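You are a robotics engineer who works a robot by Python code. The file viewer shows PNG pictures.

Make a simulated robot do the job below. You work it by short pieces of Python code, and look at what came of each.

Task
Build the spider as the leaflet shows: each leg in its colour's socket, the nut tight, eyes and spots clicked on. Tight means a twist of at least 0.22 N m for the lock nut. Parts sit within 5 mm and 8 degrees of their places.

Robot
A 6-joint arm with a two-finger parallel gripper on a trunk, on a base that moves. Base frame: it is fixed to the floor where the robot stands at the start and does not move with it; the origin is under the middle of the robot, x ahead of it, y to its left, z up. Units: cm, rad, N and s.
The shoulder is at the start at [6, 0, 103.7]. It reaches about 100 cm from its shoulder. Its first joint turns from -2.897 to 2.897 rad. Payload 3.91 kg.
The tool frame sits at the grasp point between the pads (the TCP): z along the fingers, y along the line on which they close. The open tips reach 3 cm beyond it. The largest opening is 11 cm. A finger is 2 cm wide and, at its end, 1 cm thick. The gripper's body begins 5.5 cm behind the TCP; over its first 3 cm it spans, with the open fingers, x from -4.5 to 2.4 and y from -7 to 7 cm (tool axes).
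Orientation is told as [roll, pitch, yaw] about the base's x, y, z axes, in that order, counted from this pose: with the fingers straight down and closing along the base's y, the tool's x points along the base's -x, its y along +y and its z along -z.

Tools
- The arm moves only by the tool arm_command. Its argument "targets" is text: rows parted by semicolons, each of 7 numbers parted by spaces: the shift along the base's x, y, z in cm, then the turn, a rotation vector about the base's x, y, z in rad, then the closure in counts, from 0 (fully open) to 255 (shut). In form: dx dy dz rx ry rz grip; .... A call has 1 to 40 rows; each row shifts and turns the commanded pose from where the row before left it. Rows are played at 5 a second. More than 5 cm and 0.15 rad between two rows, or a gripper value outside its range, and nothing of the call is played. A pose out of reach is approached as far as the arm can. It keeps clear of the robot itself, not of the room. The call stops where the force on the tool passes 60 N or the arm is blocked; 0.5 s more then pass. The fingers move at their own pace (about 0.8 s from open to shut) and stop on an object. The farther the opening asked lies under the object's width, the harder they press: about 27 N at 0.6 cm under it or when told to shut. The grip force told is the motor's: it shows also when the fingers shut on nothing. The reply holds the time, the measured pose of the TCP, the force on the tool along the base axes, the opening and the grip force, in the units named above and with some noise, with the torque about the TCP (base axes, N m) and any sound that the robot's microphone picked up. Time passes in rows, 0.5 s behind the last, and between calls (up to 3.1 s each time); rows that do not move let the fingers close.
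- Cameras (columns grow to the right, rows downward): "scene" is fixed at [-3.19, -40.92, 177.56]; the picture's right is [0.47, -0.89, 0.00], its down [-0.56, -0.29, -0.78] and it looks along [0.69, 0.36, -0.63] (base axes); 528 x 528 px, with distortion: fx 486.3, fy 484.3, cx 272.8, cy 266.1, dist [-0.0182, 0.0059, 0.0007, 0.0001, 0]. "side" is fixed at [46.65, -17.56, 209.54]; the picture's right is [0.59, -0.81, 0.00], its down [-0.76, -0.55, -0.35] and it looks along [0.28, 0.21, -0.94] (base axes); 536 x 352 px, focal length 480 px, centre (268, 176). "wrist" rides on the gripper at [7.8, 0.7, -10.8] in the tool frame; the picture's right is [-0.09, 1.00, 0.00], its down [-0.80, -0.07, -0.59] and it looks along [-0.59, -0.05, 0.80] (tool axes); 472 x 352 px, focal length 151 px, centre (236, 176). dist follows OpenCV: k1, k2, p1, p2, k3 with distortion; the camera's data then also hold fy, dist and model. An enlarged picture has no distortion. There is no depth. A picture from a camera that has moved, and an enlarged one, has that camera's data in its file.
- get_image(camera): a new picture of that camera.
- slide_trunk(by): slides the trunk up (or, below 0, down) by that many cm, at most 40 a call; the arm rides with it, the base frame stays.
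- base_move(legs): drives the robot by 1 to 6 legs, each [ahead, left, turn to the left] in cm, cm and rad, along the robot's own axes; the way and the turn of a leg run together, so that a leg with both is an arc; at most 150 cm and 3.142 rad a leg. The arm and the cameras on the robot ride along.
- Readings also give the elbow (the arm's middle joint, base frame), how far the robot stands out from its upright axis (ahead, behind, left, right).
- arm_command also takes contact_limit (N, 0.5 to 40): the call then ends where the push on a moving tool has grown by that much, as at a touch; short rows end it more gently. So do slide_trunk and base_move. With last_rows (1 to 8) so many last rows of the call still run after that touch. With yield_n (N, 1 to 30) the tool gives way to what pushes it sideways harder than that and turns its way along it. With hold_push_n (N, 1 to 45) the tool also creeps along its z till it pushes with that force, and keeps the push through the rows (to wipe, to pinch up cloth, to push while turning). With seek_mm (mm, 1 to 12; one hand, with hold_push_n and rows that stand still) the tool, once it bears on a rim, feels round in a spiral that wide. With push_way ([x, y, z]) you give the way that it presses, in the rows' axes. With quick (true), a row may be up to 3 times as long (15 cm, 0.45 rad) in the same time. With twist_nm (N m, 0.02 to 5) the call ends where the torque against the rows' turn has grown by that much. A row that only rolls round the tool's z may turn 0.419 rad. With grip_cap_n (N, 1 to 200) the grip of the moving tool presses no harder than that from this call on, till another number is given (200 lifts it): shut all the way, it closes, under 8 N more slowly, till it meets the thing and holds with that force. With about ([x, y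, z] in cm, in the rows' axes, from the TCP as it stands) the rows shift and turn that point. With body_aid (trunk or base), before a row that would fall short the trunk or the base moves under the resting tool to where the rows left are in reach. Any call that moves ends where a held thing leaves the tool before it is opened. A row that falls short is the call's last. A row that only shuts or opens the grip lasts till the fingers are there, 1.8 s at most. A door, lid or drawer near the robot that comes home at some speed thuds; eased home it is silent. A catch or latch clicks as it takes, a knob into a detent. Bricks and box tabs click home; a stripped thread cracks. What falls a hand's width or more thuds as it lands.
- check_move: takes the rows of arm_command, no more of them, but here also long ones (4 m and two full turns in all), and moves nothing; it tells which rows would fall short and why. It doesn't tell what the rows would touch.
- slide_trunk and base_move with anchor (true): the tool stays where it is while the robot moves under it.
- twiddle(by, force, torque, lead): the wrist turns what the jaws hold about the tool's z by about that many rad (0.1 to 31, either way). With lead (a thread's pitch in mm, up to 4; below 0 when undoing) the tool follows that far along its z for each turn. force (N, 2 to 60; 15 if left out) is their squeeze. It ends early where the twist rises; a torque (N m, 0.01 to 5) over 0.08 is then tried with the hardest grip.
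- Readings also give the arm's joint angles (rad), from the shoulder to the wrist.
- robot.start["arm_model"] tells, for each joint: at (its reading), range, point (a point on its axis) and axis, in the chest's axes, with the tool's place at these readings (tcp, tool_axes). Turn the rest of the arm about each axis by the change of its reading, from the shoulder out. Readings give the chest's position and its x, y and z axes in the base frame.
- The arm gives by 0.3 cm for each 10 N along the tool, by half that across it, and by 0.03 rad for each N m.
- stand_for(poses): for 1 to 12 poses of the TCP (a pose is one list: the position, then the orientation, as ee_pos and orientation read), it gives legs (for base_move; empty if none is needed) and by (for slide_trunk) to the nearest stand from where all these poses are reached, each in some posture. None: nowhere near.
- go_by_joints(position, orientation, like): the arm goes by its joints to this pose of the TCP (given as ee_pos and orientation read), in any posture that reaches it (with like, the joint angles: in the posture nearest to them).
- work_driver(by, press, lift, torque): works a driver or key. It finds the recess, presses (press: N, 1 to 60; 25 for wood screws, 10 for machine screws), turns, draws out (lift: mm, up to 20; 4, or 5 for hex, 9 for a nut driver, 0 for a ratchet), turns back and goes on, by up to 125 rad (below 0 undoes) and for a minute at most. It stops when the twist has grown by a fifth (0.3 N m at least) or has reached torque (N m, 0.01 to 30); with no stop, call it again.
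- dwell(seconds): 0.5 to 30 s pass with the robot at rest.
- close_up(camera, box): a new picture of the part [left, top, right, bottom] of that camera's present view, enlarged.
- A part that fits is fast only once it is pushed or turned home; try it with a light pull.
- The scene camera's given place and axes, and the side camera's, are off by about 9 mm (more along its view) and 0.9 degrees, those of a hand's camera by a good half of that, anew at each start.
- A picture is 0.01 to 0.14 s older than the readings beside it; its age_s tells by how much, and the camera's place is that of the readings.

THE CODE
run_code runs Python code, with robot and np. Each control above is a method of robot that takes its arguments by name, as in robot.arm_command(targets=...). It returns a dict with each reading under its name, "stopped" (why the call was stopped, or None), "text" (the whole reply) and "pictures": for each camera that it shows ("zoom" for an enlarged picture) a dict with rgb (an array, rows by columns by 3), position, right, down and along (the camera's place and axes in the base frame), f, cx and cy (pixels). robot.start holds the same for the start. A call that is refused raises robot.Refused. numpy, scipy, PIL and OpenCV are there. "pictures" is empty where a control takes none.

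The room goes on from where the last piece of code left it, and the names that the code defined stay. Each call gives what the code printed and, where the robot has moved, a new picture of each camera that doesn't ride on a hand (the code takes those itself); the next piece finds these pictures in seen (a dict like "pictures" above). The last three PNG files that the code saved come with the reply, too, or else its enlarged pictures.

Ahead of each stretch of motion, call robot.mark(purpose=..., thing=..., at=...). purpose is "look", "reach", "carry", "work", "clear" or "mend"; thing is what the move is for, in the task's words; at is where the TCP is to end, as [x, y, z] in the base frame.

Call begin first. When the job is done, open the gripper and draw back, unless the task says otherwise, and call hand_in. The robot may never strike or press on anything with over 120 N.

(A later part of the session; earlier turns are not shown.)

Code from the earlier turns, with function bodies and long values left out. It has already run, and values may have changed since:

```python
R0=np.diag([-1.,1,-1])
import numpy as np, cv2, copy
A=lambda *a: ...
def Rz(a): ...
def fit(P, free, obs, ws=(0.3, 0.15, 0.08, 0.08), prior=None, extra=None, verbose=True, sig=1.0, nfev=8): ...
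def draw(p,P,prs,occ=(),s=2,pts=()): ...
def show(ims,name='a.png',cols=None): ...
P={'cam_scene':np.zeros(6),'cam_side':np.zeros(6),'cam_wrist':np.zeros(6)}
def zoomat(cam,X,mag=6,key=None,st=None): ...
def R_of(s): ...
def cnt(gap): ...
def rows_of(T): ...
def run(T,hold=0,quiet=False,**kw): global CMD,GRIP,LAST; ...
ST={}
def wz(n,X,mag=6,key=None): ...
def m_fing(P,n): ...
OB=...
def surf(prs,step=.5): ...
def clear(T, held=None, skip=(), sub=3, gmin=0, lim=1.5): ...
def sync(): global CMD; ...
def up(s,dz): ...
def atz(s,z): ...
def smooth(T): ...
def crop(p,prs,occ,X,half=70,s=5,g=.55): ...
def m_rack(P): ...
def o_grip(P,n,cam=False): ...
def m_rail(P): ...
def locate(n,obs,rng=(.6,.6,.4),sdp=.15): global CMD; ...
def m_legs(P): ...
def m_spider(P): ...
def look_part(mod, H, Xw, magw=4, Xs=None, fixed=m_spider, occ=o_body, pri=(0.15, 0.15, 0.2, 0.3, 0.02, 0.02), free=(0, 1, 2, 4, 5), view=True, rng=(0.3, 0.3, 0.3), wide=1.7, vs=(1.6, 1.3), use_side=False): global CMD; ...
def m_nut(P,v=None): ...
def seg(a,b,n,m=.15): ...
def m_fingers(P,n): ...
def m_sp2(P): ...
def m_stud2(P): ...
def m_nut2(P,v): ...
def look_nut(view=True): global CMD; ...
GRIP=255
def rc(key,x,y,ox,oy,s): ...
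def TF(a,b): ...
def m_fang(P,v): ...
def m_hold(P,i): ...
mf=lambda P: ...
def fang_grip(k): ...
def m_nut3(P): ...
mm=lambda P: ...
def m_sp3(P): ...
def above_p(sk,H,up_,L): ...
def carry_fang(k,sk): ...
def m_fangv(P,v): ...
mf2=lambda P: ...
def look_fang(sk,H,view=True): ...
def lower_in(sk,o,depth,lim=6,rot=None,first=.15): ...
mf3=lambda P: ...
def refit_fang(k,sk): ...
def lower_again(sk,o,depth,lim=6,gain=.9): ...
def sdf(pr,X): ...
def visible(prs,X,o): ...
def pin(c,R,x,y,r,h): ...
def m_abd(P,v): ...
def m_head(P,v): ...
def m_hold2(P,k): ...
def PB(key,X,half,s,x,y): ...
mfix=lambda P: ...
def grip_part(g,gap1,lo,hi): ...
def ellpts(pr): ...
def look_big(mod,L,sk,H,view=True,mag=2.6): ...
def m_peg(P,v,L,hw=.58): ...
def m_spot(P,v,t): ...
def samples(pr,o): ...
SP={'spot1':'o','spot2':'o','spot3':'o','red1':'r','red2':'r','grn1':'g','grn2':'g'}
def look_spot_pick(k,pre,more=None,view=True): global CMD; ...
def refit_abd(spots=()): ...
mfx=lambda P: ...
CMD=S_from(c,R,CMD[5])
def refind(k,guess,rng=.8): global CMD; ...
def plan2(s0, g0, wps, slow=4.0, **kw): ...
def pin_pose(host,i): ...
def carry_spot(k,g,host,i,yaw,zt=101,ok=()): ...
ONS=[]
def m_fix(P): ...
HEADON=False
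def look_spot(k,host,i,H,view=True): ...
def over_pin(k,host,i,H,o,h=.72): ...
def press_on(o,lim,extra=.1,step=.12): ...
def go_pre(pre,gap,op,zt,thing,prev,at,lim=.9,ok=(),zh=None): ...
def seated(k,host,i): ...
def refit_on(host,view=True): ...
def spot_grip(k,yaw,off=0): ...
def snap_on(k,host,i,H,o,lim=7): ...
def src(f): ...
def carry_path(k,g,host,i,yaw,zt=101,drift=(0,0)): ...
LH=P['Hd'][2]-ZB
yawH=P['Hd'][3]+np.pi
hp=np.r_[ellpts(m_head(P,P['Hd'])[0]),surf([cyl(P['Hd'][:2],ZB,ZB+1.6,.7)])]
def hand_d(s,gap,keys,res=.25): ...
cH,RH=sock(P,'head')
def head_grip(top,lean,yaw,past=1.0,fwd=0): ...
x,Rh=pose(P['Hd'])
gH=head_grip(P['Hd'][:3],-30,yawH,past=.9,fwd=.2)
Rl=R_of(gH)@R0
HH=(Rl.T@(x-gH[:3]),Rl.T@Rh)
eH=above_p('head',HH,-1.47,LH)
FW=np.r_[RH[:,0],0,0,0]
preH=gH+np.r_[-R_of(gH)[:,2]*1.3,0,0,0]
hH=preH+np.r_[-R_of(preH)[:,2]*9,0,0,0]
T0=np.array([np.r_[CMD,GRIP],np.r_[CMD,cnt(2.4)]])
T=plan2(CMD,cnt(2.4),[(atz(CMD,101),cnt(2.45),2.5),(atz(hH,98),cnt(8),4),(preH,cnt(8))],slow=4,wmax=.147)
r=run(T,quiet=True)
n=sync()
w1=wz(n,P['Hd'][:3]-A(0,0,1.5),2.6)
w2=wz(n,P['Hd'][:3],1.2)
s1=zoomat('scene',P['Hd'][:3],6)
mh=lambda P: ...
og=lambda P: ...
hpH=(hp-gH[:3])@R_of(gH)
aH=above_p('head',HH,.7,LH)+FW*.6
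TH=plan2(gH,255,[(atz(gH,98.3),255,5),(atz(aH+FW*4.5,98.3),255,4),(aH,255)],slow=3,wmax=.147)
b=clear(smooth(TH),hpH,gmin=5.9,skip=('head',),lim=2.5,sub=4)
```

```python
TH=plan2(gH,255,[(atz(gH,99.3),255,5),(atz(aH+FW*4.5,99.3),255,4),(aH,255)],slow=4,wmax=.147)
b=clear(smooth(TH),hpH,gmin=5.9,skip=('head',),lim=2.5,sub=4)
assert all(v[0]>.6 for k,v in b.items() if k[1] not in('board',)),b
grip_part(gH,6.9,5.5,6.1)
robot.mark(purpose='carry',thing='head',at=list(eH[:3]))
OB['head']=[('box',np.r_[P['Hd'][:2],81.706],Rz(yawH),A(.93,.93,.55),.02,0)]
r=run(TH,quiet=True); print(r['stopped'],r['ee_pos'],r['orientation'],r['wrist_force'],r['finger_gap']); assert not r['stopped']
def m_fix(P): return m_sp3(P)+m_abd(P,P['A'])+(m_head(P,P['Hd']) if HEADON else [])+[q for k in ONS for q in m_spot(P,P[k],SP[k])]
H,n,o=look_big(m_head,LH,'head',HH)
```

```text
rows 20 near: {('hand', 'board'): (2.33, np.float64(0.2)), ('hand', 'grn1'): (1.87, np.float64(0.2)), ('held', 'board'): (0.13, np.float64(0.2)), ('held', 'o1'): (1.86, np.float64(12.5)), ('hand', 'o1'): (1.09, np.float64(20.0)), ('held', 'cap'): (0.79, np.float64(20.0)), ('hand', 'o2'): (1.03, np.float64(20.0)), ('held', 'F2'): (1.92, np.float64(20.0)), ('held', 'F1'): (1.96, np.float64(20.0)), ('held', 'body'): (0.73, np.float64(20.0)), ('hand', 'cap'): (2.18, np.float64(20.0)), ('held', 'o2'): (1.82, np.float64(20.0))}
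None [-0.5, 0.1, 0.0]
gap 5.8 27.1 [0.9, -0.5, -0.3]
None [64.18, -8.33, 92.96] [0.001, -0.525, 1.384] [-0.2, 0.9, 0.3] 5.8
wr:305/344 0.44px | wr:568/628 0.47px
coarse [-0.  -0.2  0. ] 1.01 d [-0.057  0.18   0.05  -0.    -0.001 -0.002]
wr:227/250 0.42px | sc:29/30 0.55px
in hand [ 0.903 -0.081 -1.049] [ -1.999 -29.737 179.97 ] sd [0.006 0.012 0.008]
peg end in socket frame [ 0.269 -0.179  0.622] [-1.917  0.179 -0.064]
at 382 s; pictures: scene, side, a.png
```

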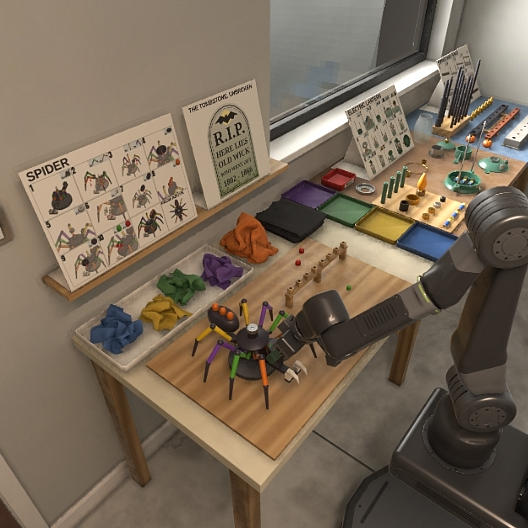

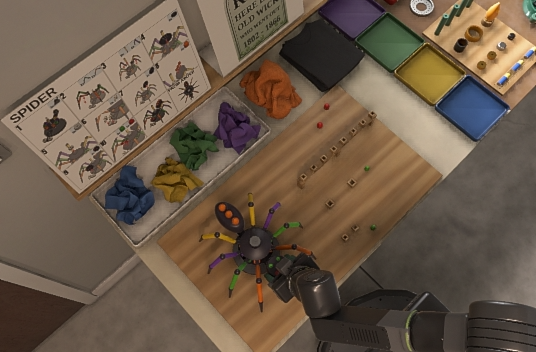

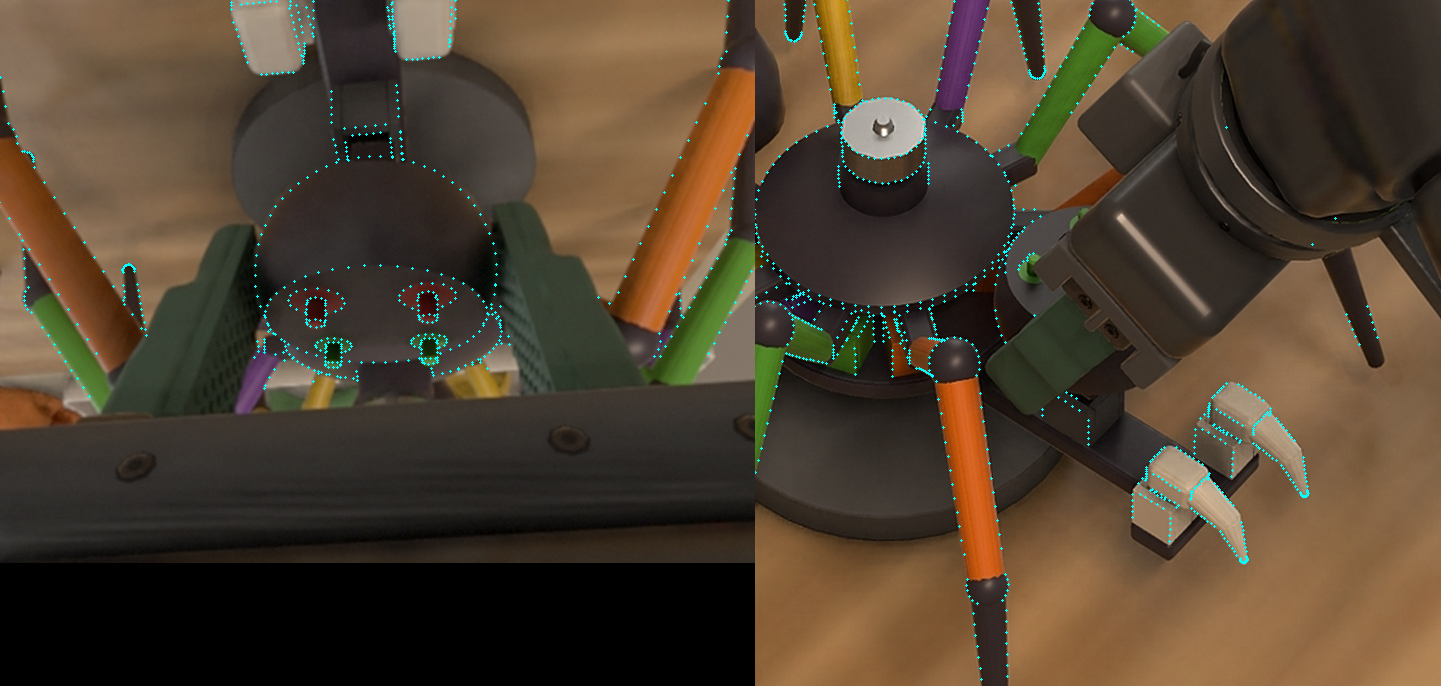

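```python
a=above_p('head',H,.2,LH); print(a-CMD)
r=run(np.array([np.r_[s,255] for s in(CMD.copy(),up(a,.2),a)]),contact_limit=4,quiet=True); print(r['stopped'],r['wrist_force'])
H,n,o=look_big(m_head,LH,'head',H)
```

```text
[ 0.056  0.281 -0.419 -0.039  0.003  0.02 ]
None [-0.2, -0.4, 0.4]
wr:273/311 0.48px | wr:562/616 0.49px
coarse [ 0.05 -0.2   0.  ] 1.01 d [-0.074  0.234 -0.02   0.001 -0.    -0.002]
wr:228/250 0.42px | sc:28/28 0.38px
in hand [ 0.893 -0.079 -1.037] [  -2.008  -29.816 -179.939] sd [0.006 0.012 0.008]
peg end in socket frame [-0.006 -0.005  0.222] [-0.071 -0.165 -0.01 ]
at 383 s; pictures: scene, side, a.png
```

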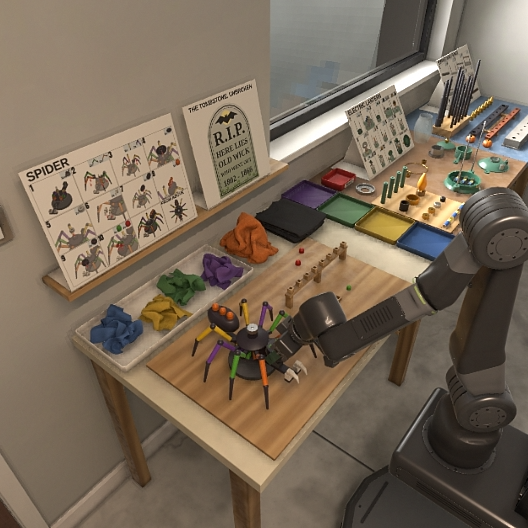

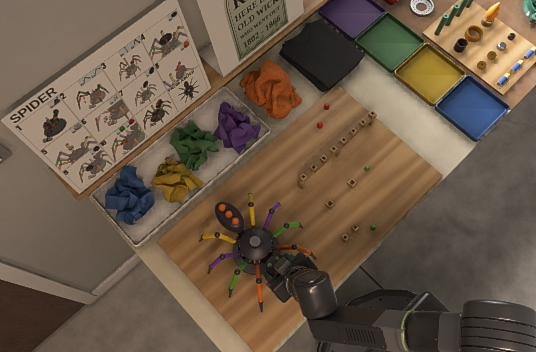

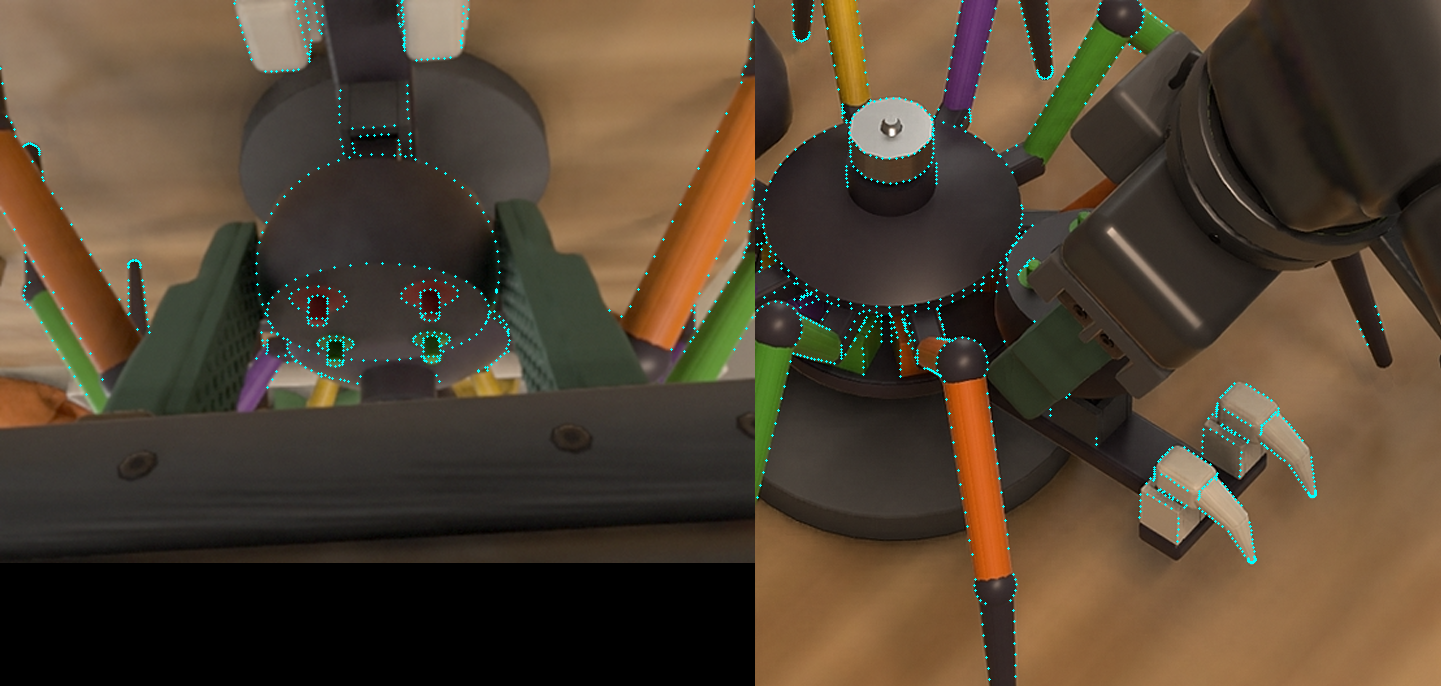

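```python
r=lower_in('head',o,1.65)
H,n,o=look_big(m_head,LH,'head',H)
```

```text
stopped in row 8:  of 8 [-2.7, 1.2, 2.0] [64.29, -8.0, 90.97] 5.8
wr:291/354 0.42px | wr:514/577 0.52px
coarse [-0.05 -0.2  -0.1 ] 1.02 d [ 0.019  0.211  0.121 -0.002 -0.002 -0.002]
wr:226/250 0.47px | sc:29/31 0.36px
in hand [ 0.897 -0.076 -1.036] [  -2.122  -29.716 -179.932] sd [0.006 0.011 0.008]
peg end in socket frame [-0.053  0.038 -1.485] [-0.221 -0.067  0.108]
at 386 s; pictures: scene, side, a.png
```

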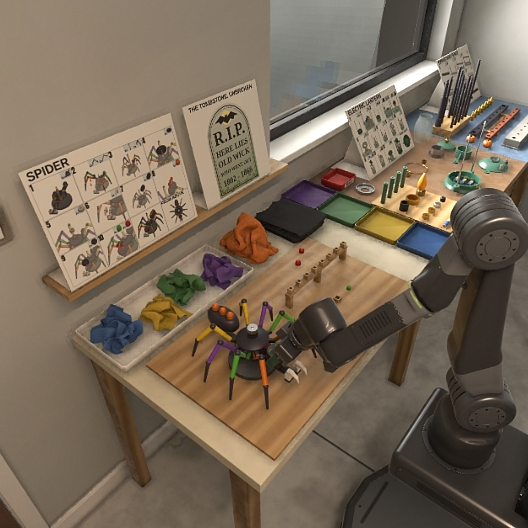

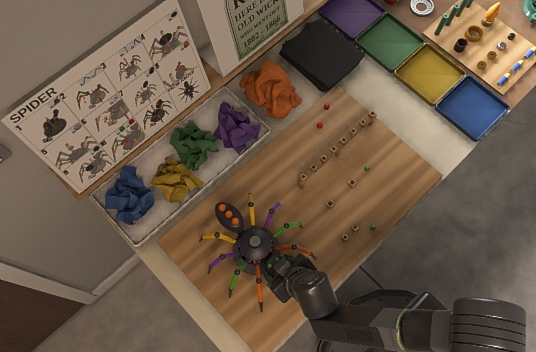

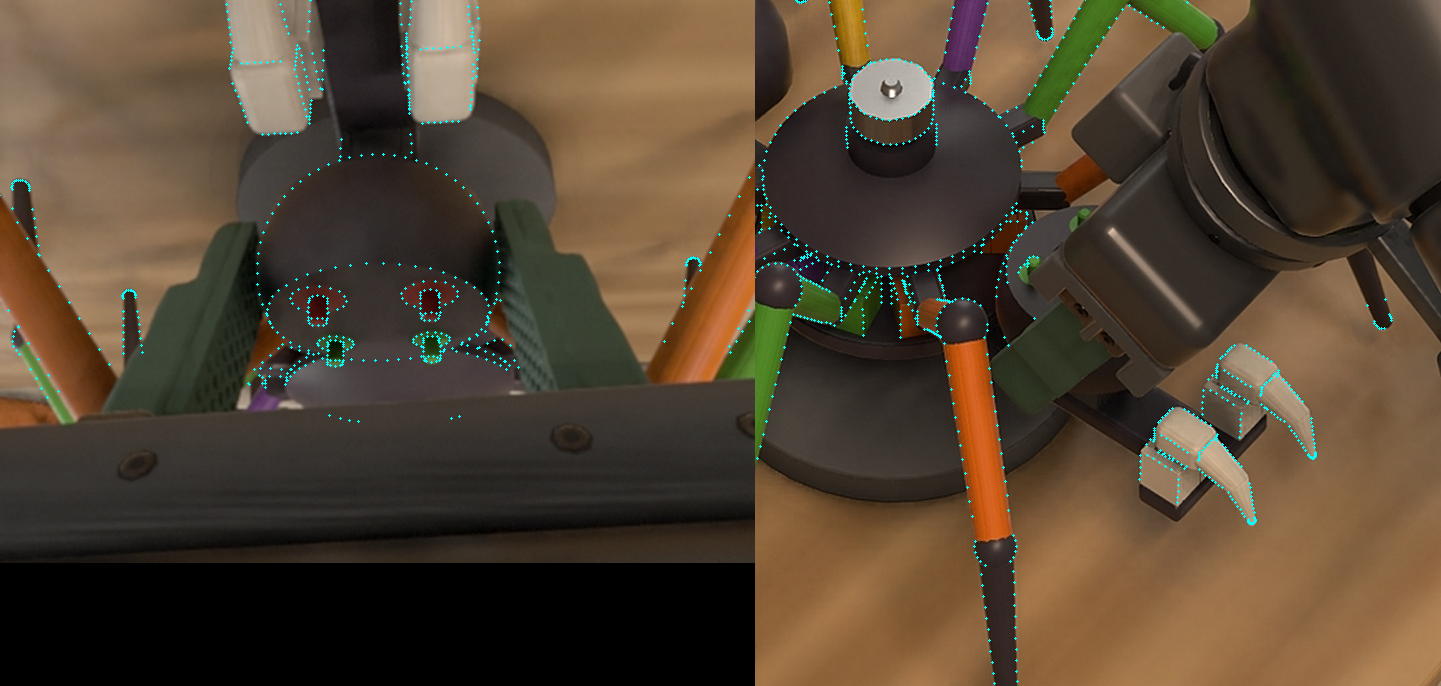

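```python
P['Hd']=P['held'].copy(); HEADON=True; OB['Hd']=[p for p in m_head(P,P['Hd']) if p[0] in('ell','cone')]
print(P['sp_r'],P['sp_g'],P['sp_o'])
import itertools
pins=['rL','rR','gL','gR']
def eye_prims(i): 
    c,R=pin_pose('Hd',i); return [p for p in m_spot(P,np.r_[c,0,0,0],i[0]) if p[0] in('cone','ell')]
def pin_prims(i):
    c,R=pin_pose('Hd',i); return [('cone',c,c+A(0,0,.56),.21,.21,0)]
def fing_pts(s,gap):
    R=R_of(s); g=gap/2; o=[]
    B=lambda x0,x1,y0,y1,z0,z1:('box',s[:3]+R@A((x0+x1)/2,(y0+y1)/2,(z0+z1)/2),R,np.abs(A(x1-x0,y1-y0,z1-z0))/2,.05,0)
    for sg in(1,-1): o+=[B(-1,1,sg*g,sg*(g+1.0),0,3),B(-1.05,1.05,sg*g,sg*(g+1.4),-2.5,.4)]
    return surf(o,.2)
TAB={}
for i in pins:
    c,R=pin_pose('Hd',i); D=2*P['sp_'+i[0]][0]
    for yaw in range(-60,130,5):
        for off in(0,.25,-.25,.45,-.45):
            s=np.r_[c+Rz(np.radians(yaw))@A(off,0,3.42),0,0,np.radians(yaw)]; X=fing_pts(s,D+.6)
            d={'fix':min(sdf(p,X).min() for k in('o1','o2','nut','cap') for p in OB[k])}
            for j in pins:
                if j!=i: d[j,1]=min(sdf(p,X).min() for p in eye_prims(j)); d[j,0]=min(sdf(p,X).min() for p in pin_prims(j))
            TAB[i,yaw,off]=d
def best(i,placed,offs=(0,.25,-.25,.45,-.45)):
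    return max((round(float(min([d['fix']]+[d[j,int(j in placed)] for j in pins if j!=i])),2),y,o) for (ii,y,o),d in TAB.items() if ii==i and o in offs)
for od in(['rL','rR','gR','gL'],['rR','rL','gR','gL'],['gR','gL','rL','rR'],['gL','gR','rL','rR'],['gR','rR','rL','gL'],['rR','gR','rL','gL'],['rR','gL','rL','gR'],['rL','gR','rR','gL']):
    print(od,[best(i,od[:k]) for k,i in enumerate(od)],[best(i,od[:k],(0,)) for k,i in enumerate(od)])
```

```text
[0.878 0.66  0.999 0.318 1.644] [0.663 0.678 0.751 0.265 1.439] [0.851 0.653 0.905 0.312 1.592]
['rL', 'rR', 'gR', 'gL'] [(0.99, 125, -0.45), (0.6, 25, -0.45), (0.59, 115, 0.45), (0.37, 40, 0.45)] [(0.54, 125, 0), (0.18, -45, 0), (0.32, 80, 0), (-0.04, 120, 0)]
['rR', 'rL', 'gR', 'gL'] [(0.98, 35, -0.45), (0.63, -45, 0.45), (0.59, 115, 0.45), (0.37, 40, 0.45)] [(0.53, 125, 0), (0.18, -45, 0), (0.32, 80, 0), (-0.04, 120, 0)]
['gR', 'gL', 'rL', 'rR'] [(0.86, 125, 0.45), (0.69, 25, 0.45), (0.69, 115, -0.45), (0.42, 30, -0.45)] [(0.53, 125, 0), (0.32, -10, 0), (0.26, 40, 0), (-0.03, 30, 0)]
['gL', 'gR', 'rL', 'rR'] [(0.86, 30, 0.45), (0.71, -50, -0.45), (0.69, 115, -0.45), (0.42, 30, -0.45)] [(0.54, 125, 0), (0.32, -10, 0), (0.26, 40, 0), (-0.03, 30, 0)]
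['gR', 'rR', 'rL', 'gL'] [(0.86, 125, 0.45), (0.72, 40, -0.45), (0.63, -45, 0.45), (0.37, 40, 0.45)] [(0.53, 125, 0), (0.27, 40, 0), (0.18, -45, 0), (-0.04, 120, 0)]
['rR', 'gR', 'rL', 'gL'] [(0.98, 35, -0.45), (0.59, 115, 0.45), (0.63, -45, 0.45), (0.37, 40, 0.45)] [(0.53, 125, 0), (0.32, 80, 0), (0.18, -45, 0), (-0.04, 120, 0)]
['rR', 'gL', 'rL', 'gR'] [(0.98, 35, -0.45), (0.86, 30, 0.45), (0.37, -50, 0.45), (0.41, 120, 0.45)] [(0.53, 125, 0), (0.54, 125, 0), (-0.03, 30, 0), (-0.04, 120, 0)]
['rL', 'gR', 'rR', 'gL'] [(0.99, 125, -0.45), (0.86, 125, 0.45), (0.42, 30, -0.45), (0.37, 40, 0.45)] [(0.54, 125, 0), (0.53, 125, 0), (-0.03, 30, 0), (-0.04, 120, 0)]
at 386 s; pictures: none, as the robot has not moved
```

```python
YE=np.radians(34.4)
def recheck(k,cams=('scene','side')):
    ps=[zoomat(cam,P[k][:3]+A(0,0,.7),6) for cam in cams]; old=P[k].copy(); nn=len(ST)-1
    fit(P,[(k,[0,1])],[(p,lambda P:m_spot(P,P[k],SP[k]),lambda P:[]) for p in ps],ws=(.2,.1,.06),prior={k:(old,.3)}); print(k,'moved',(P[k]-old)[:3])
    return [crop(p,m_spot(P,P[k],SP[k]),[],P[k][:3]+A(0,0,.7),50,3,.8) for p in ps]
g=spot_grip('grn2',YE); pre=up(g,1.0)
bk=CMD+np.r_[-R_of(CMD)[:,2]*8.5,0,0,0]
T0=np.array([np.r_[CMD,GRIP],np.r_[CMD,cnt(6.8)]])
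T=plan2(CMD,cnt(6.8),[(bk,cnt(6.75),2.5),(atz(pre,96.5),cnt(4.2),4),(pre,cnt(4.2))],slow=4,wmax=.147); b=clear(smooth(T),lim=2); print(T.round(2))
print(robot.check_move(targets='; '.join(rows_of(T)))['text'])
old=P['grn2'].copy()
show([zoomat(cam,P['grn2'][:3],6)['rgb'] for cam in('scene','side')],'a.png')
```

```text
rows 19 near: {('hand', 'o1'): (1.07, np.float64(0.3)), ('hand', 'o2'): (1.01, np.float64(0.3)), ('hand', 'cap'): (1.2, np.float64(0.3)), ('hand', 'Hd'): (0.41, np.float64(1.3)), ('hand', 'grn2'): (1.44, np.float64(17.0)), ('hand', 'fang2'): (0.77, np.float64(17.7)), ('hand', 'board'): (1.21, np.float64(19.0))}
[[ 64.35  -7.85  91.03  -0.04  -0.52   1.4   97.36]
 [ 64.26  -8.21  91.69  -0.04  -0.52   1.4   97.47]
 [ 64.12  -8.76  92.67  -0.04  -0.52   1.4   97.62]
 [ 63.67 -10.57  95.95  -0.04  -0.52   1.4   98.14]
 [ 65.15 -12.53  98.25  -0.03  -0.48   1.35 102.52]
 [ 68.71 -13.75  98.03  -0.03  -0.41   1.24 110.43]
 [ 72.28 -14.96  97.77  -0.02  -0.34   1.13 118.33]
 [ 75.85 -16.16  97.52  -0.02  -0.27   1.03 126.24]
 [ 79.42 -17.37  97.26  -0.01  -0.21   0.92 134.15]
 [ 82.99 -18.57  97.    -0.01  -0.14   0.81 142.05]
 [ 86.56 -19.78  96.73  -0.    -0.07   0.7  149.95]
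 [ 89.53 -20.78  94.91  -0.    -0.01   0.62 156.52]
 [ 90.03 -20.95  91.21   0.     0.     0.6  157.64]
 [ 90.03 -20.95  89.33   0.     0.     0.6  157.64]
 [ 90.03 -20.95  87.73   0.     0.     0.6  157.64]
 [ 90.03 -20.95  86.53   0.     0.     0.6  157.64]
 [ 90.03 -20.95  85.73   0.     0.     0.6  157.64]
 [ 90.03 -20.95  85.33   0.     0.     0.6  157.64]]
every row is in reach
at 386 s; pictures: scene, side, a.png
```

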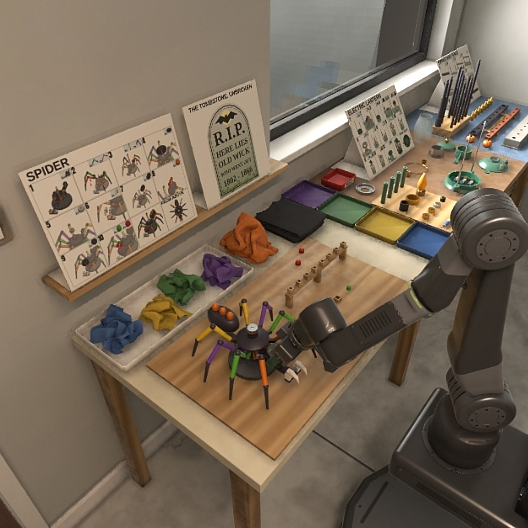

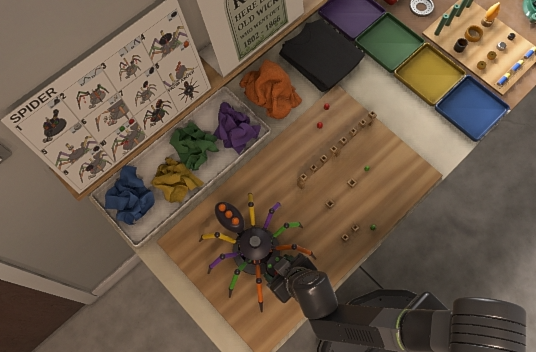

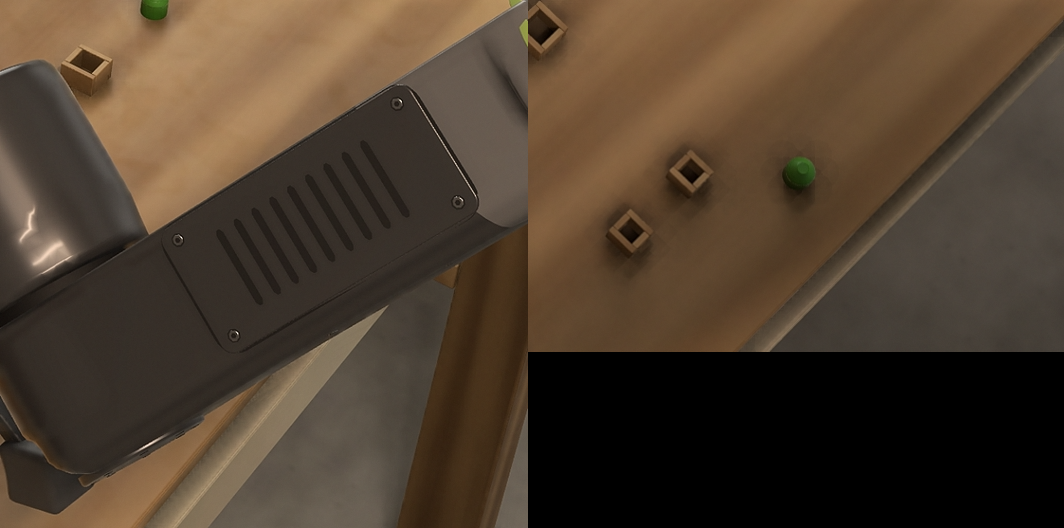

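```python
YP=np.radians(70); g=spot_grip('grn2',YP); pre=up(g,1.0)
T=plan2(CMD,cnt(6.8),[(bk,cnt(6.75),2.5),(atz(pre,96.5),cnt(4.0),4),(pre,cnt(4.0))],slow=4,wmax=.147); b=clear(smooth(T),lim=2)
assert all(v[0]>.9 for k,v in b.items() if k[1]!='Hd')
assert 'every row' in robot.check_move(targets='; '.join(rows_of(T)))['text']
robot.mark(purpose='clear',thing='head',at=list(bk[:3]))
r=run(T0,quiet=True); print('open',r['finger_gap'])
robot.mark(purpose='reach',thing='green eye',at=list(g[:3]))
r=run(T,quiet=True); print(r['stopped'],r['ee_pos'],r['wrist_force']); assert not r['stopped']
n=look_spot_pick('grn2',pre)
refit_on('Hd')
```

```text
rows 19 near: {('hand', 'o1'): (1.07, np.float64(0.3)), ('hand', 'o2'): (1.01, np.float64(0.3)), ('hand', 'cap'): (1.2, np.float64(0.3)), ('hand', 'Hd'): (0.41, np.float64(1.3)), ('hand', 'grn2'): (1.33, np.float64(17.0)), ('hand', 'fang2'): (1.19, np.float64(16.0)), ('hand', 'board'): (1.21, np.float64(19.0))}
open 6.82
None [90.22, -21.19, 85.32] [0.1, 0.4, -0.5]
wr:46/58 0.50px | wr:21/21 0.26px
coarse [ 0.2  -0.05 -0.  ] 1.04 d [-0.176  0.107 -0.066 -0.001 -0.    -0.   ]
wr:45/58 0.69px | wr:21/21 0.47px | sc:21/21 0.59px
off [ 0.008 -0.21   0.009  0.002 -0.007 -0.002]
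sc:249/261 0.18px | si:261/283 0.30px
Hd peg end [-0.01   0.003 -1.457] [-0.13  -0.071  0.21 ] [64.626 -6.631 90.604]
at 390 s; pictures: scene, side, b.png, a.png
```

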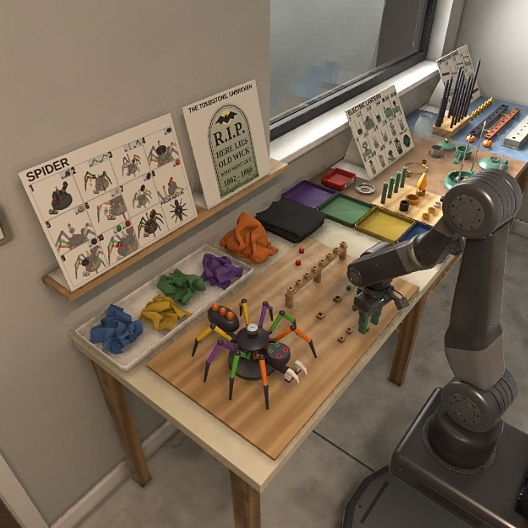

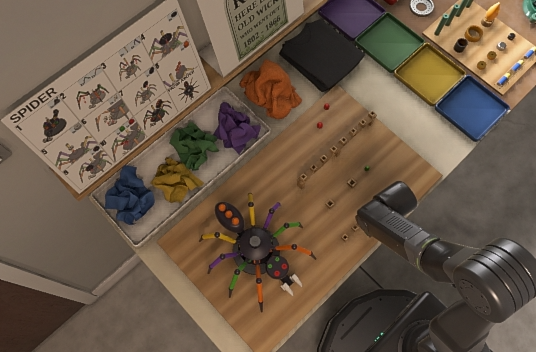

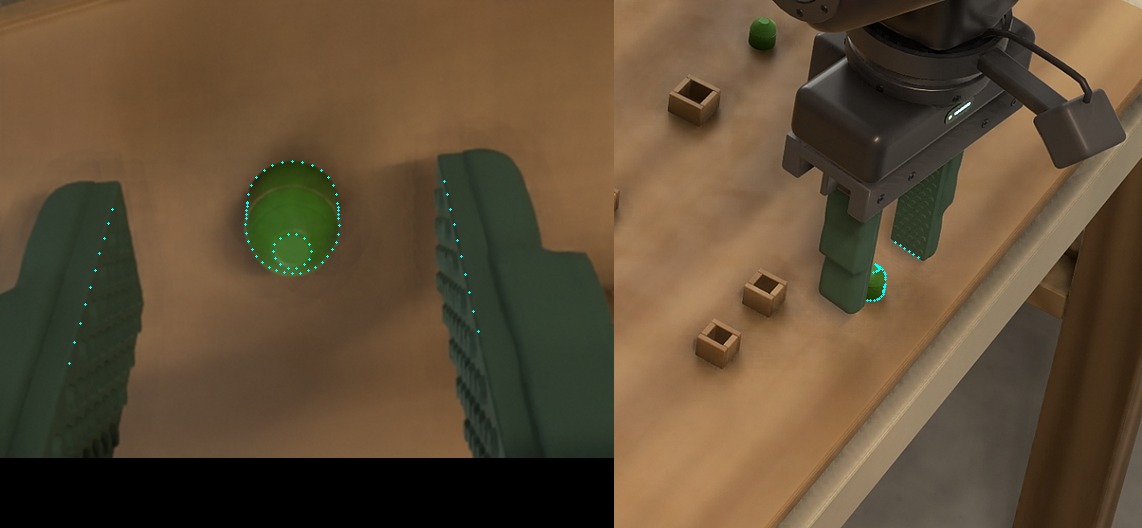

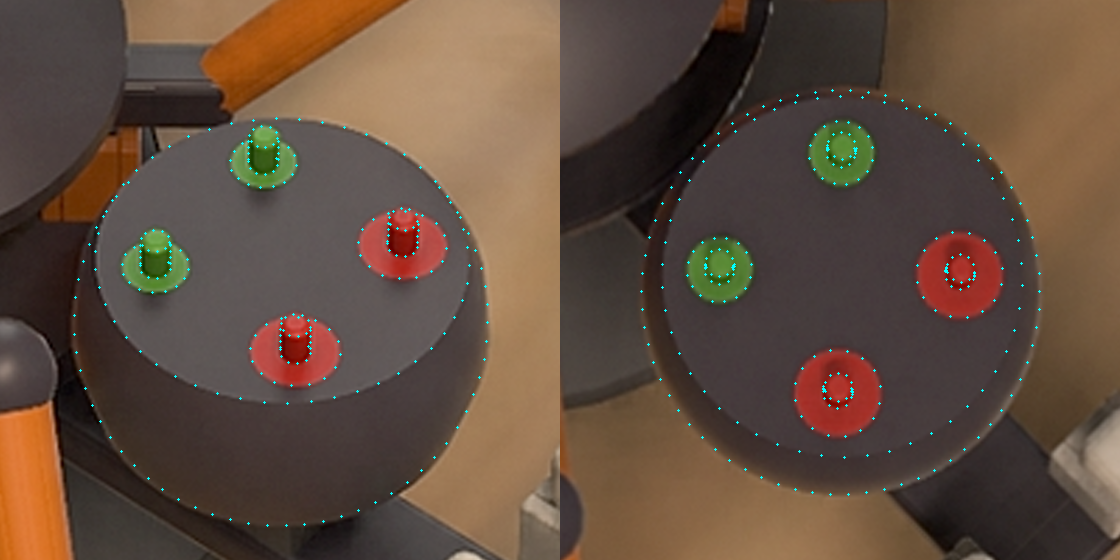

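```python
H=carry_spot('grn2',g,'Hd','gR',YE,zt=99.8)
H,n,o=look_spot('grn2','Hd','gR',H)
```

```text
rows 1 near: {('hand', 'board'): (0.17, np.float64(1.0)), ('hand', 'fang2'): (1.32, np.float64(1.0)), ('hand', 'grn2'): (0.61, np.float64(1.0))}
None [-0.2, 1.2, -0.2] [89.95, -20.89, 84.26]
gap 1.22 26.7 [1.2, 0.2, 1.8]
rows 20 near: {('hand', 'board'): (0.34, np.float64(0.3)), ('held', 'board'): (0.07, np.float64(0.3)), ('held', 'Hd'): (0.63, np.float64(20.0)), ('hand', 'Hd'): (0.9, np.float64(20.0)), ('hand', 'o2'): (1.27, np.float64(20.0)), ('hand', 'cap'): (1.44, np.float64(20.0))}
wr:327/393 0.66px | wr:1023/1118 0.39px
coarse [-0.05 -0.15  0.  ] 1.14 d [ 0.037  0.169 -0.013 -0.001 -0.    -0.002]
wr:31/47 1.06px | sc:39/42 0.50px
in hand [ 0.046 -0.026 -3.358] [-0.175  0.434  0.001] sd [0.025 0.014 0.04 ]
spot base - pin foot [0.023 0.123 1.043] tilt 0.62
at 397 s; pictures: scene, side, a.png
```

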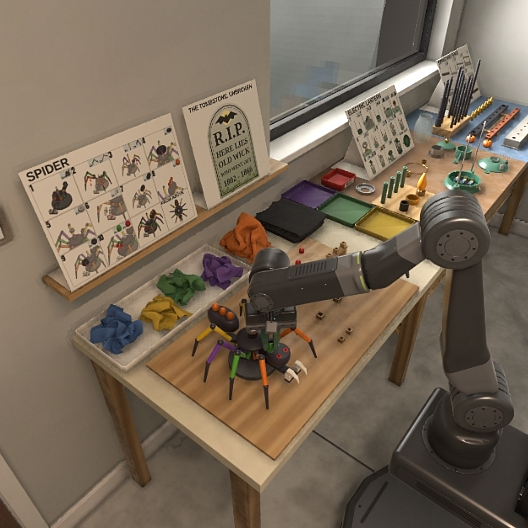

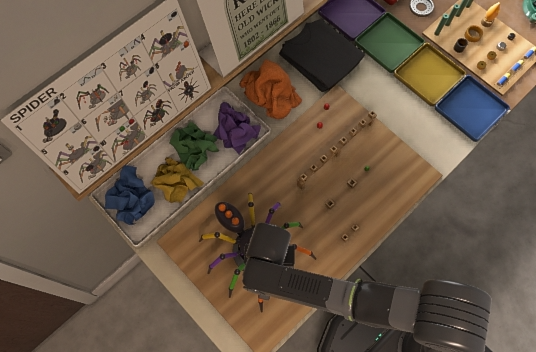

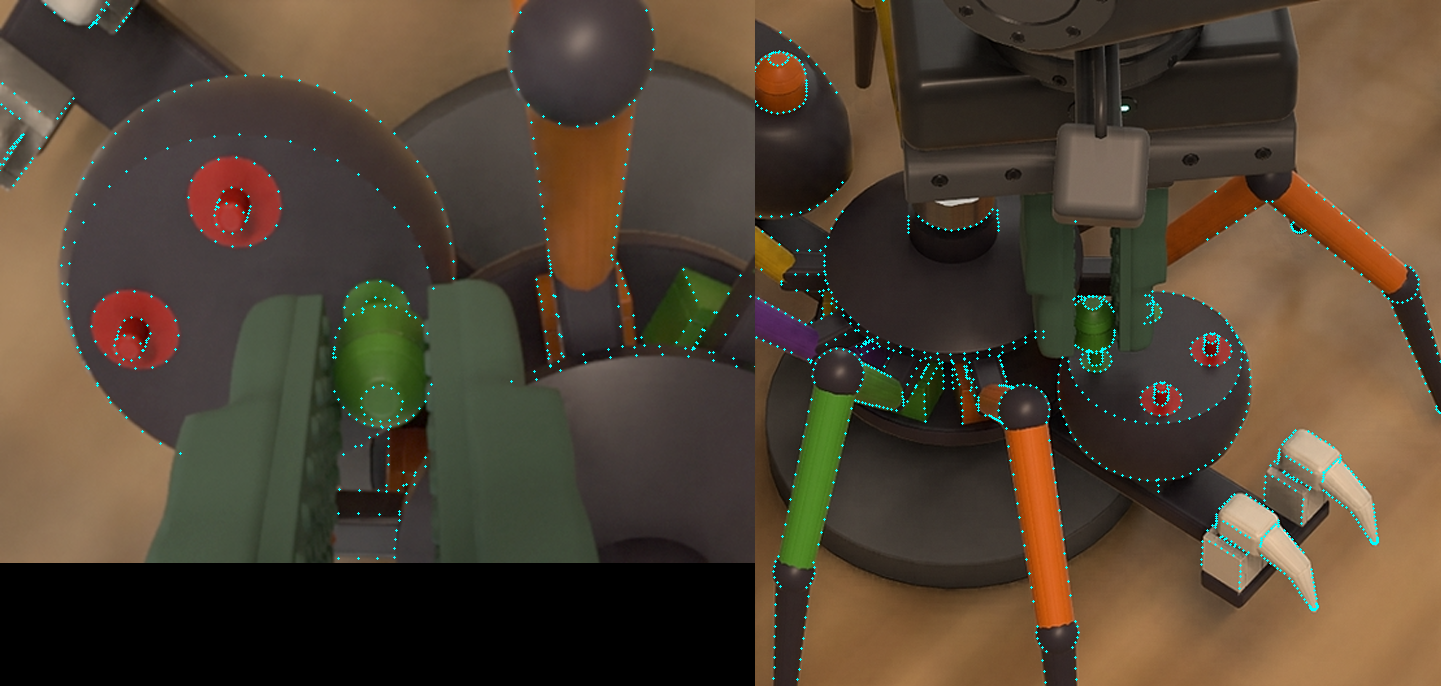

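```python
robot.mark(purpose='work',thing='green eye',at=list(CMD[:3]-o))
H2,n,o,ok=snap_on('grn2','Hd','gR',H,o); print(ok)
```

```text
None [0.1, -0.5, 0.0]
wr:316/397 0.64px | wr:1024/1109 0.39px
coarse [ 0.1  -0.25 -0.1 ] 1.13 d [-0.077  0.238  0.109 -0.     0.001 -0.001]
wr:34/53 1.11px | sc:38/41 0.49px
in hand [ 0.082 -0.047 -3.453] [-0.307  1.1    0.004] sd [0.024 0.013 0.038]
spot base - pin foot [0.102 0.061 0.686] tilt 1.29
{'stopped': None, 'clock': 400.1, 'ee_pos': [63.58, -5.32, 93.92], 'orientation': [-0.004, 0.001, 0.608], 'wrist_force': [-0.1, 0.6, 3.7], 'wrist_torque': [-0.04, -0.03, -0.03], 'finger_gap': 1.22, 'grasp_force': 27.0, 'joint angles': [-0.511, 0.473, 0.0, 1.517, 0.0, 1.154, 1.29]}
["joints allow a turn about the tool's z of: [1.571, -4.189]", 'heard: snap']
rows 9 meas-aim [ 0.034 -0.208  0.061  0.    -0.002  0.002]
wr:299/377 0.79px | wr:968/1068 0.41px
coarse [-0.2  -0.25 -0.1 ] 1.16 d [ 0.223  0.276  0.091 -0.001  0.001 -0.001]
wr:35/52 1.11px | sc:28/31 0.56px
in hand [ 0.062 -0.06  -3.441] [-0.804  1.584  0.006] sd [0.025 0.014 0.043]
spot base - pin foot [ 0.038 -0.032 -0.041] tilt 1.88
True
at 400 s; pictures: scene, side, a.png
```

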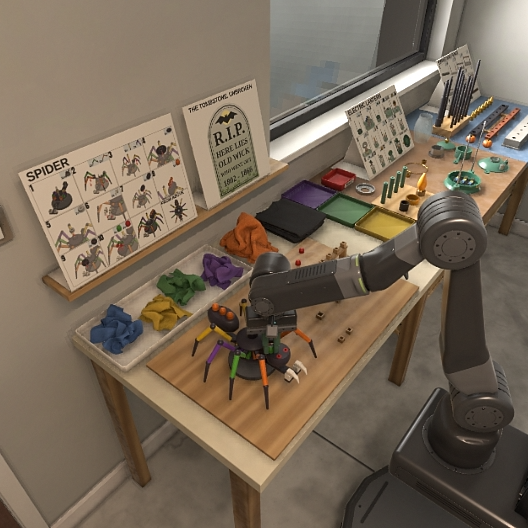

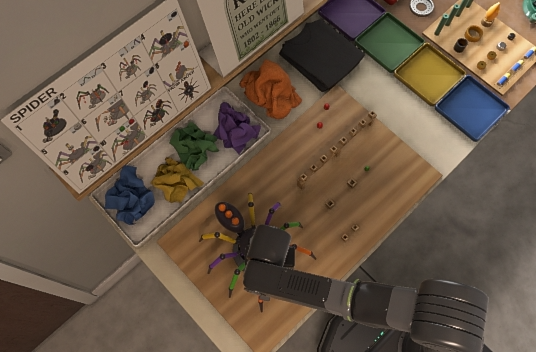

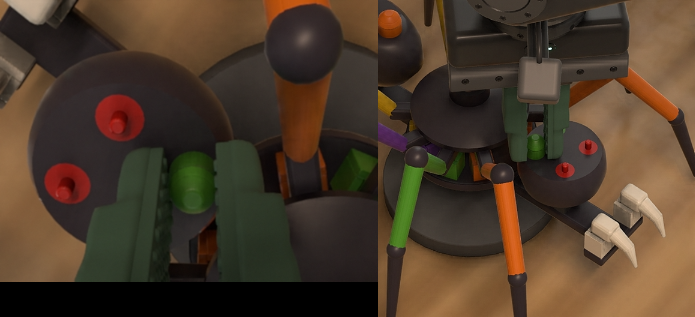

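```python
seated('grn2','Hd','gR')
ims=recheck('red1')+recheck('red2')+recheck('grn1'); show(ims,'a.png')
for k,off in(('red1',0),('red2',-.45),('grn1',.45)):
    g=spot_grip(k,YE,off); clear(np.array([np.r_[up(g,12),cnt(4.2)],np.r_[up(g,1),cnt(4.2)],np.r_[g,cnt(3)]]),lim=3,sub=8)
    print(robot.check_move(targets='; '.join(rows_of(np.array([np.r_[CMD,0],np.r_[atz(CMD,100),0],np.r_[atz(g,100),0],np.r_[g,0]]))))['text'])
```

```text
sc:57/57 0.20px | si:57/57 0.15px
red1 moved [-0.004  0.     0.   ]
sc:56/57 0.27px | si:57/57 0.16px
red2 moved [-0.001  0.     0.   ]
- | si:55/57 0.34px
grn1 moved [0.008 0.014 0.   ]
rows 2 near: {('hand', 'red1'): (0.63, np.float64(2.0)), ('hand', 'board'): (0.17, np.float64(2.0)), ('hand', 'cloth'): (1.93, np.float64(2.0)), ('hand', 'rack'): (2.15, np.float64(1.9))}
every row is in reach
rows 2 near: {('hand', 'red2'): (0.6, np.float64(2.0)), ('hand', 'board'): (0.17, np.float64(2.0)), ('hand', 'cloth'): (1.83, np.float64(2.0))}
every row is in reach
rows 2 near: {('hand', 'grn1'): (0.83, np.float64(2.0)), ('hand', 'board'): (0.17, np.float64(2.0)), ('hand', 'rack'): (2.01, np.float64(2.0))}
every row is in reach
at 400 s; pictures: scene, side, a.png
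```

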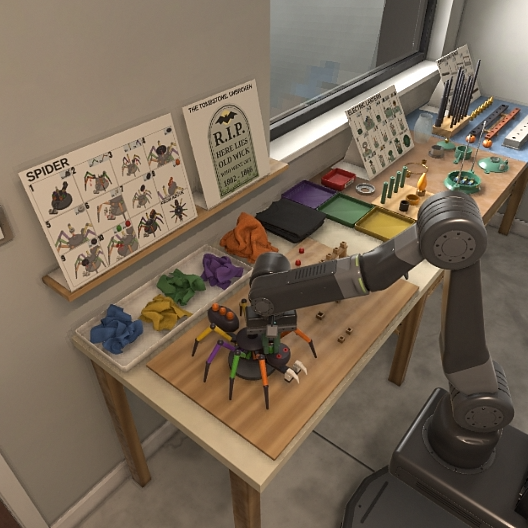

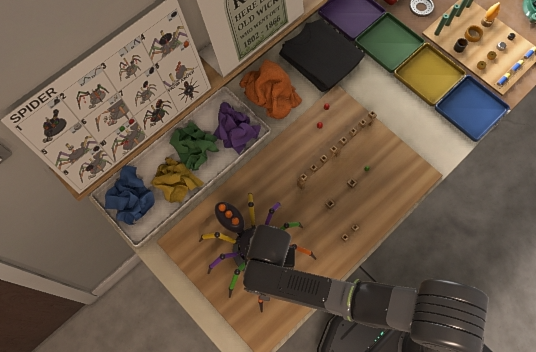

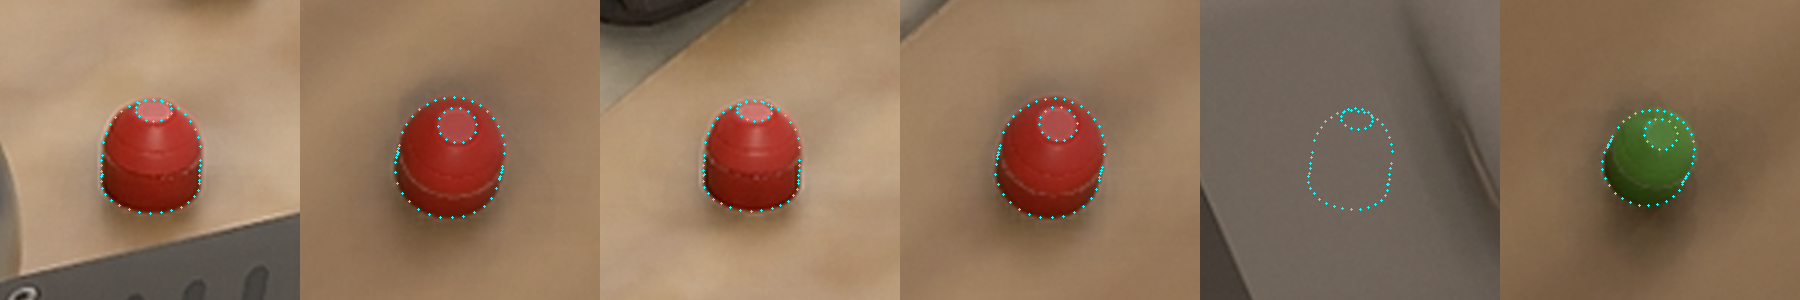

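```python
g=spot_grip('red1',YE); pre=up(g,1.0)
go_pre(pre,4.3,2.0,99.8,'red eye','green eye',g,ok=('Hd','grn2','cap','o2'))
n=look_spot_pick('red1',pre)
refit_on('Hd')
```

```text
rows 23 near: {('hand', 'o2'): (0.64, np.float64(0.3)), ('hand', 'cap'): (1.21, np.float64(1.3)), ('hand', 'Hd'): (0.52, np.float64(0.3)), ('hand', 'grn2'): (0.36, np.float64(0.3)), ('hand', 'red1'): (1.27, np.float64(23.0)), ('hand', 'board'): (1.21, np.float64(23.0))}
open 2.03
None [107.57, 8.1, 85.0] [-0.2, -0.1, 0.0]
wr:50/58 0.64px | wr:236/264 0.32px
coarse [ 0.1  0.1 -0. ] 1.15 d [-0.093 -0.103 -0.045  0.002 -0.002 -0.003]
wr:49/58 0.58px | wr:236/264 0.32px | sc:19/20 0.44px
off [-0.139 -0.245 -0.202  0.003 -0.002 -0.002]
sc:211/222 0.19px | si:222/242 0.31px
Hd peg end [ 0.007 -0.001 -1.448] [-0.083 -0.064  0.016] [64.615 -6.647 90.613]
  grn2 on pin [0.016 0.001 0.052]
at 406 s; pictures: scene, side, b.png, a.png
```

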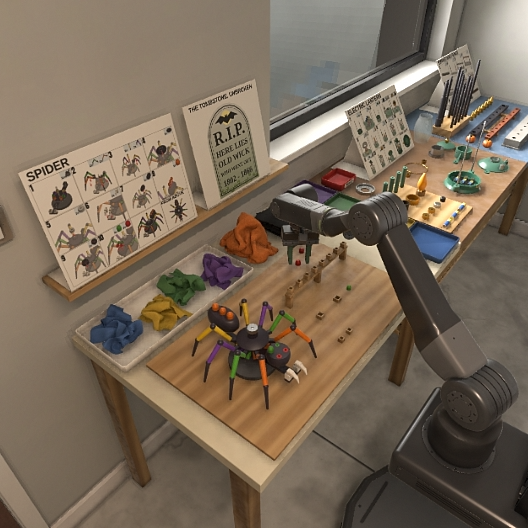

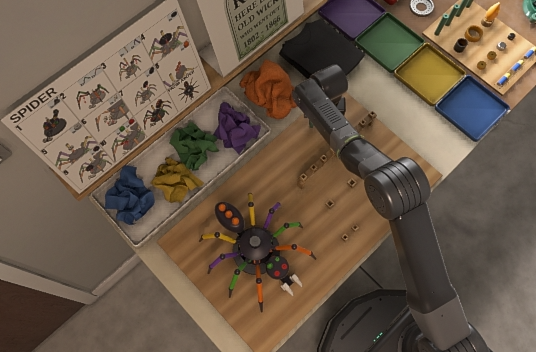

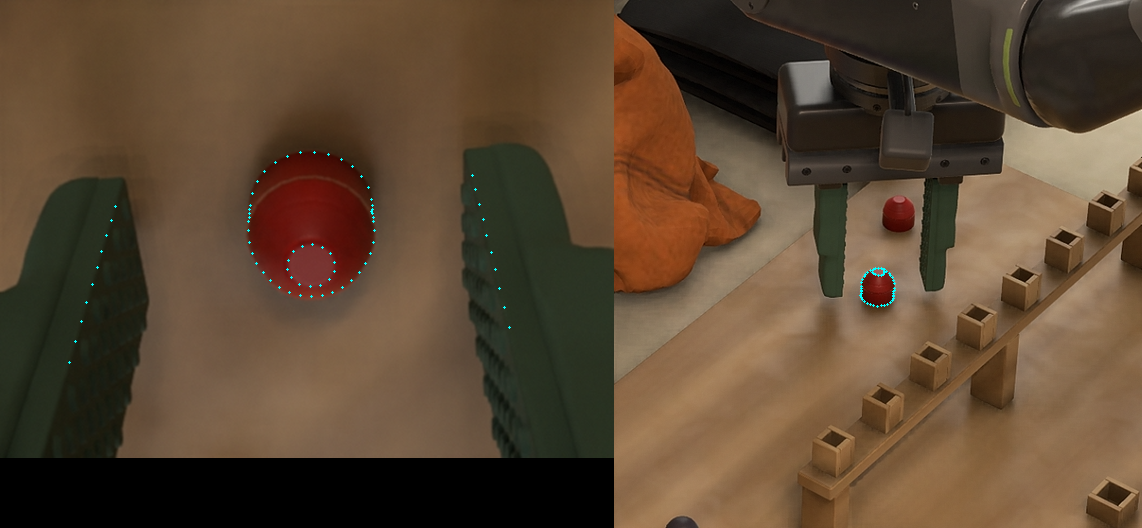

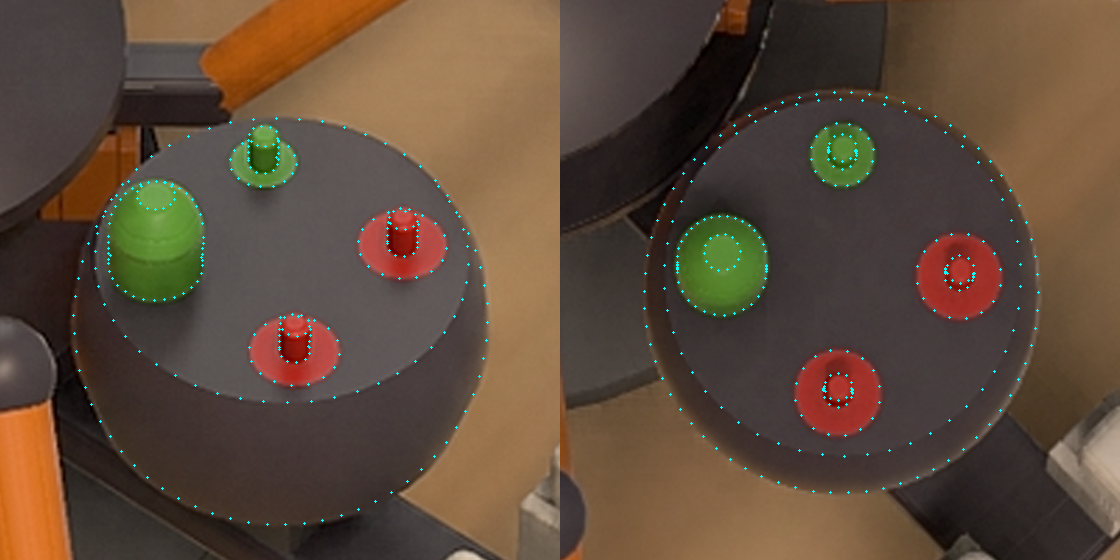

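```python
H=carry_spot('red1',g,'Hd','rL',YE,zt=99.8)
H,n,o=look_spot('red1','Hd','rL',H)
```

```text
rows 1 near: {('hand', 'board'): (0.17, np.float64(1.0)), ('hand', 'red1'): (0.6, np.float64(1.0))}
None [-0.6, 0.8, 0.2] [107.56, 8.49, 84.25]
gap 1.68 27.4 [0.1, -0.1, 0.6]
rows 23 near: {('hand', 'board'): (0.34, np.float64(0.3)), ('held', 'board'): (0.02, np.float64(0.3)), ('held', 'Hd'): (0.67, np.float64(23.0)), ('hand', 'grn2'): (1.1, np.float64(21.7)), ('hand', 'Hd'): (0.95, np.float64(23.0))}
wr:300/362 0.59px | wr:886/980 0.40px
coarse [-0.  -0.2  0.1] 1.11 d [-0.008  0.201 -0.089  0.001 -0.001 -0.001]
wr:50/58 0.62px | sc:38/39 0.25px
in hand [-0.108 -0.022 -3.28 ] [-0.111  0.158  0.001] sd [0.019 0.011 0.034]
spot base - pin foot [-0.048  0.375  1.133] tilt 0.48
at 413 s; pictures: scene, side, a.png
```

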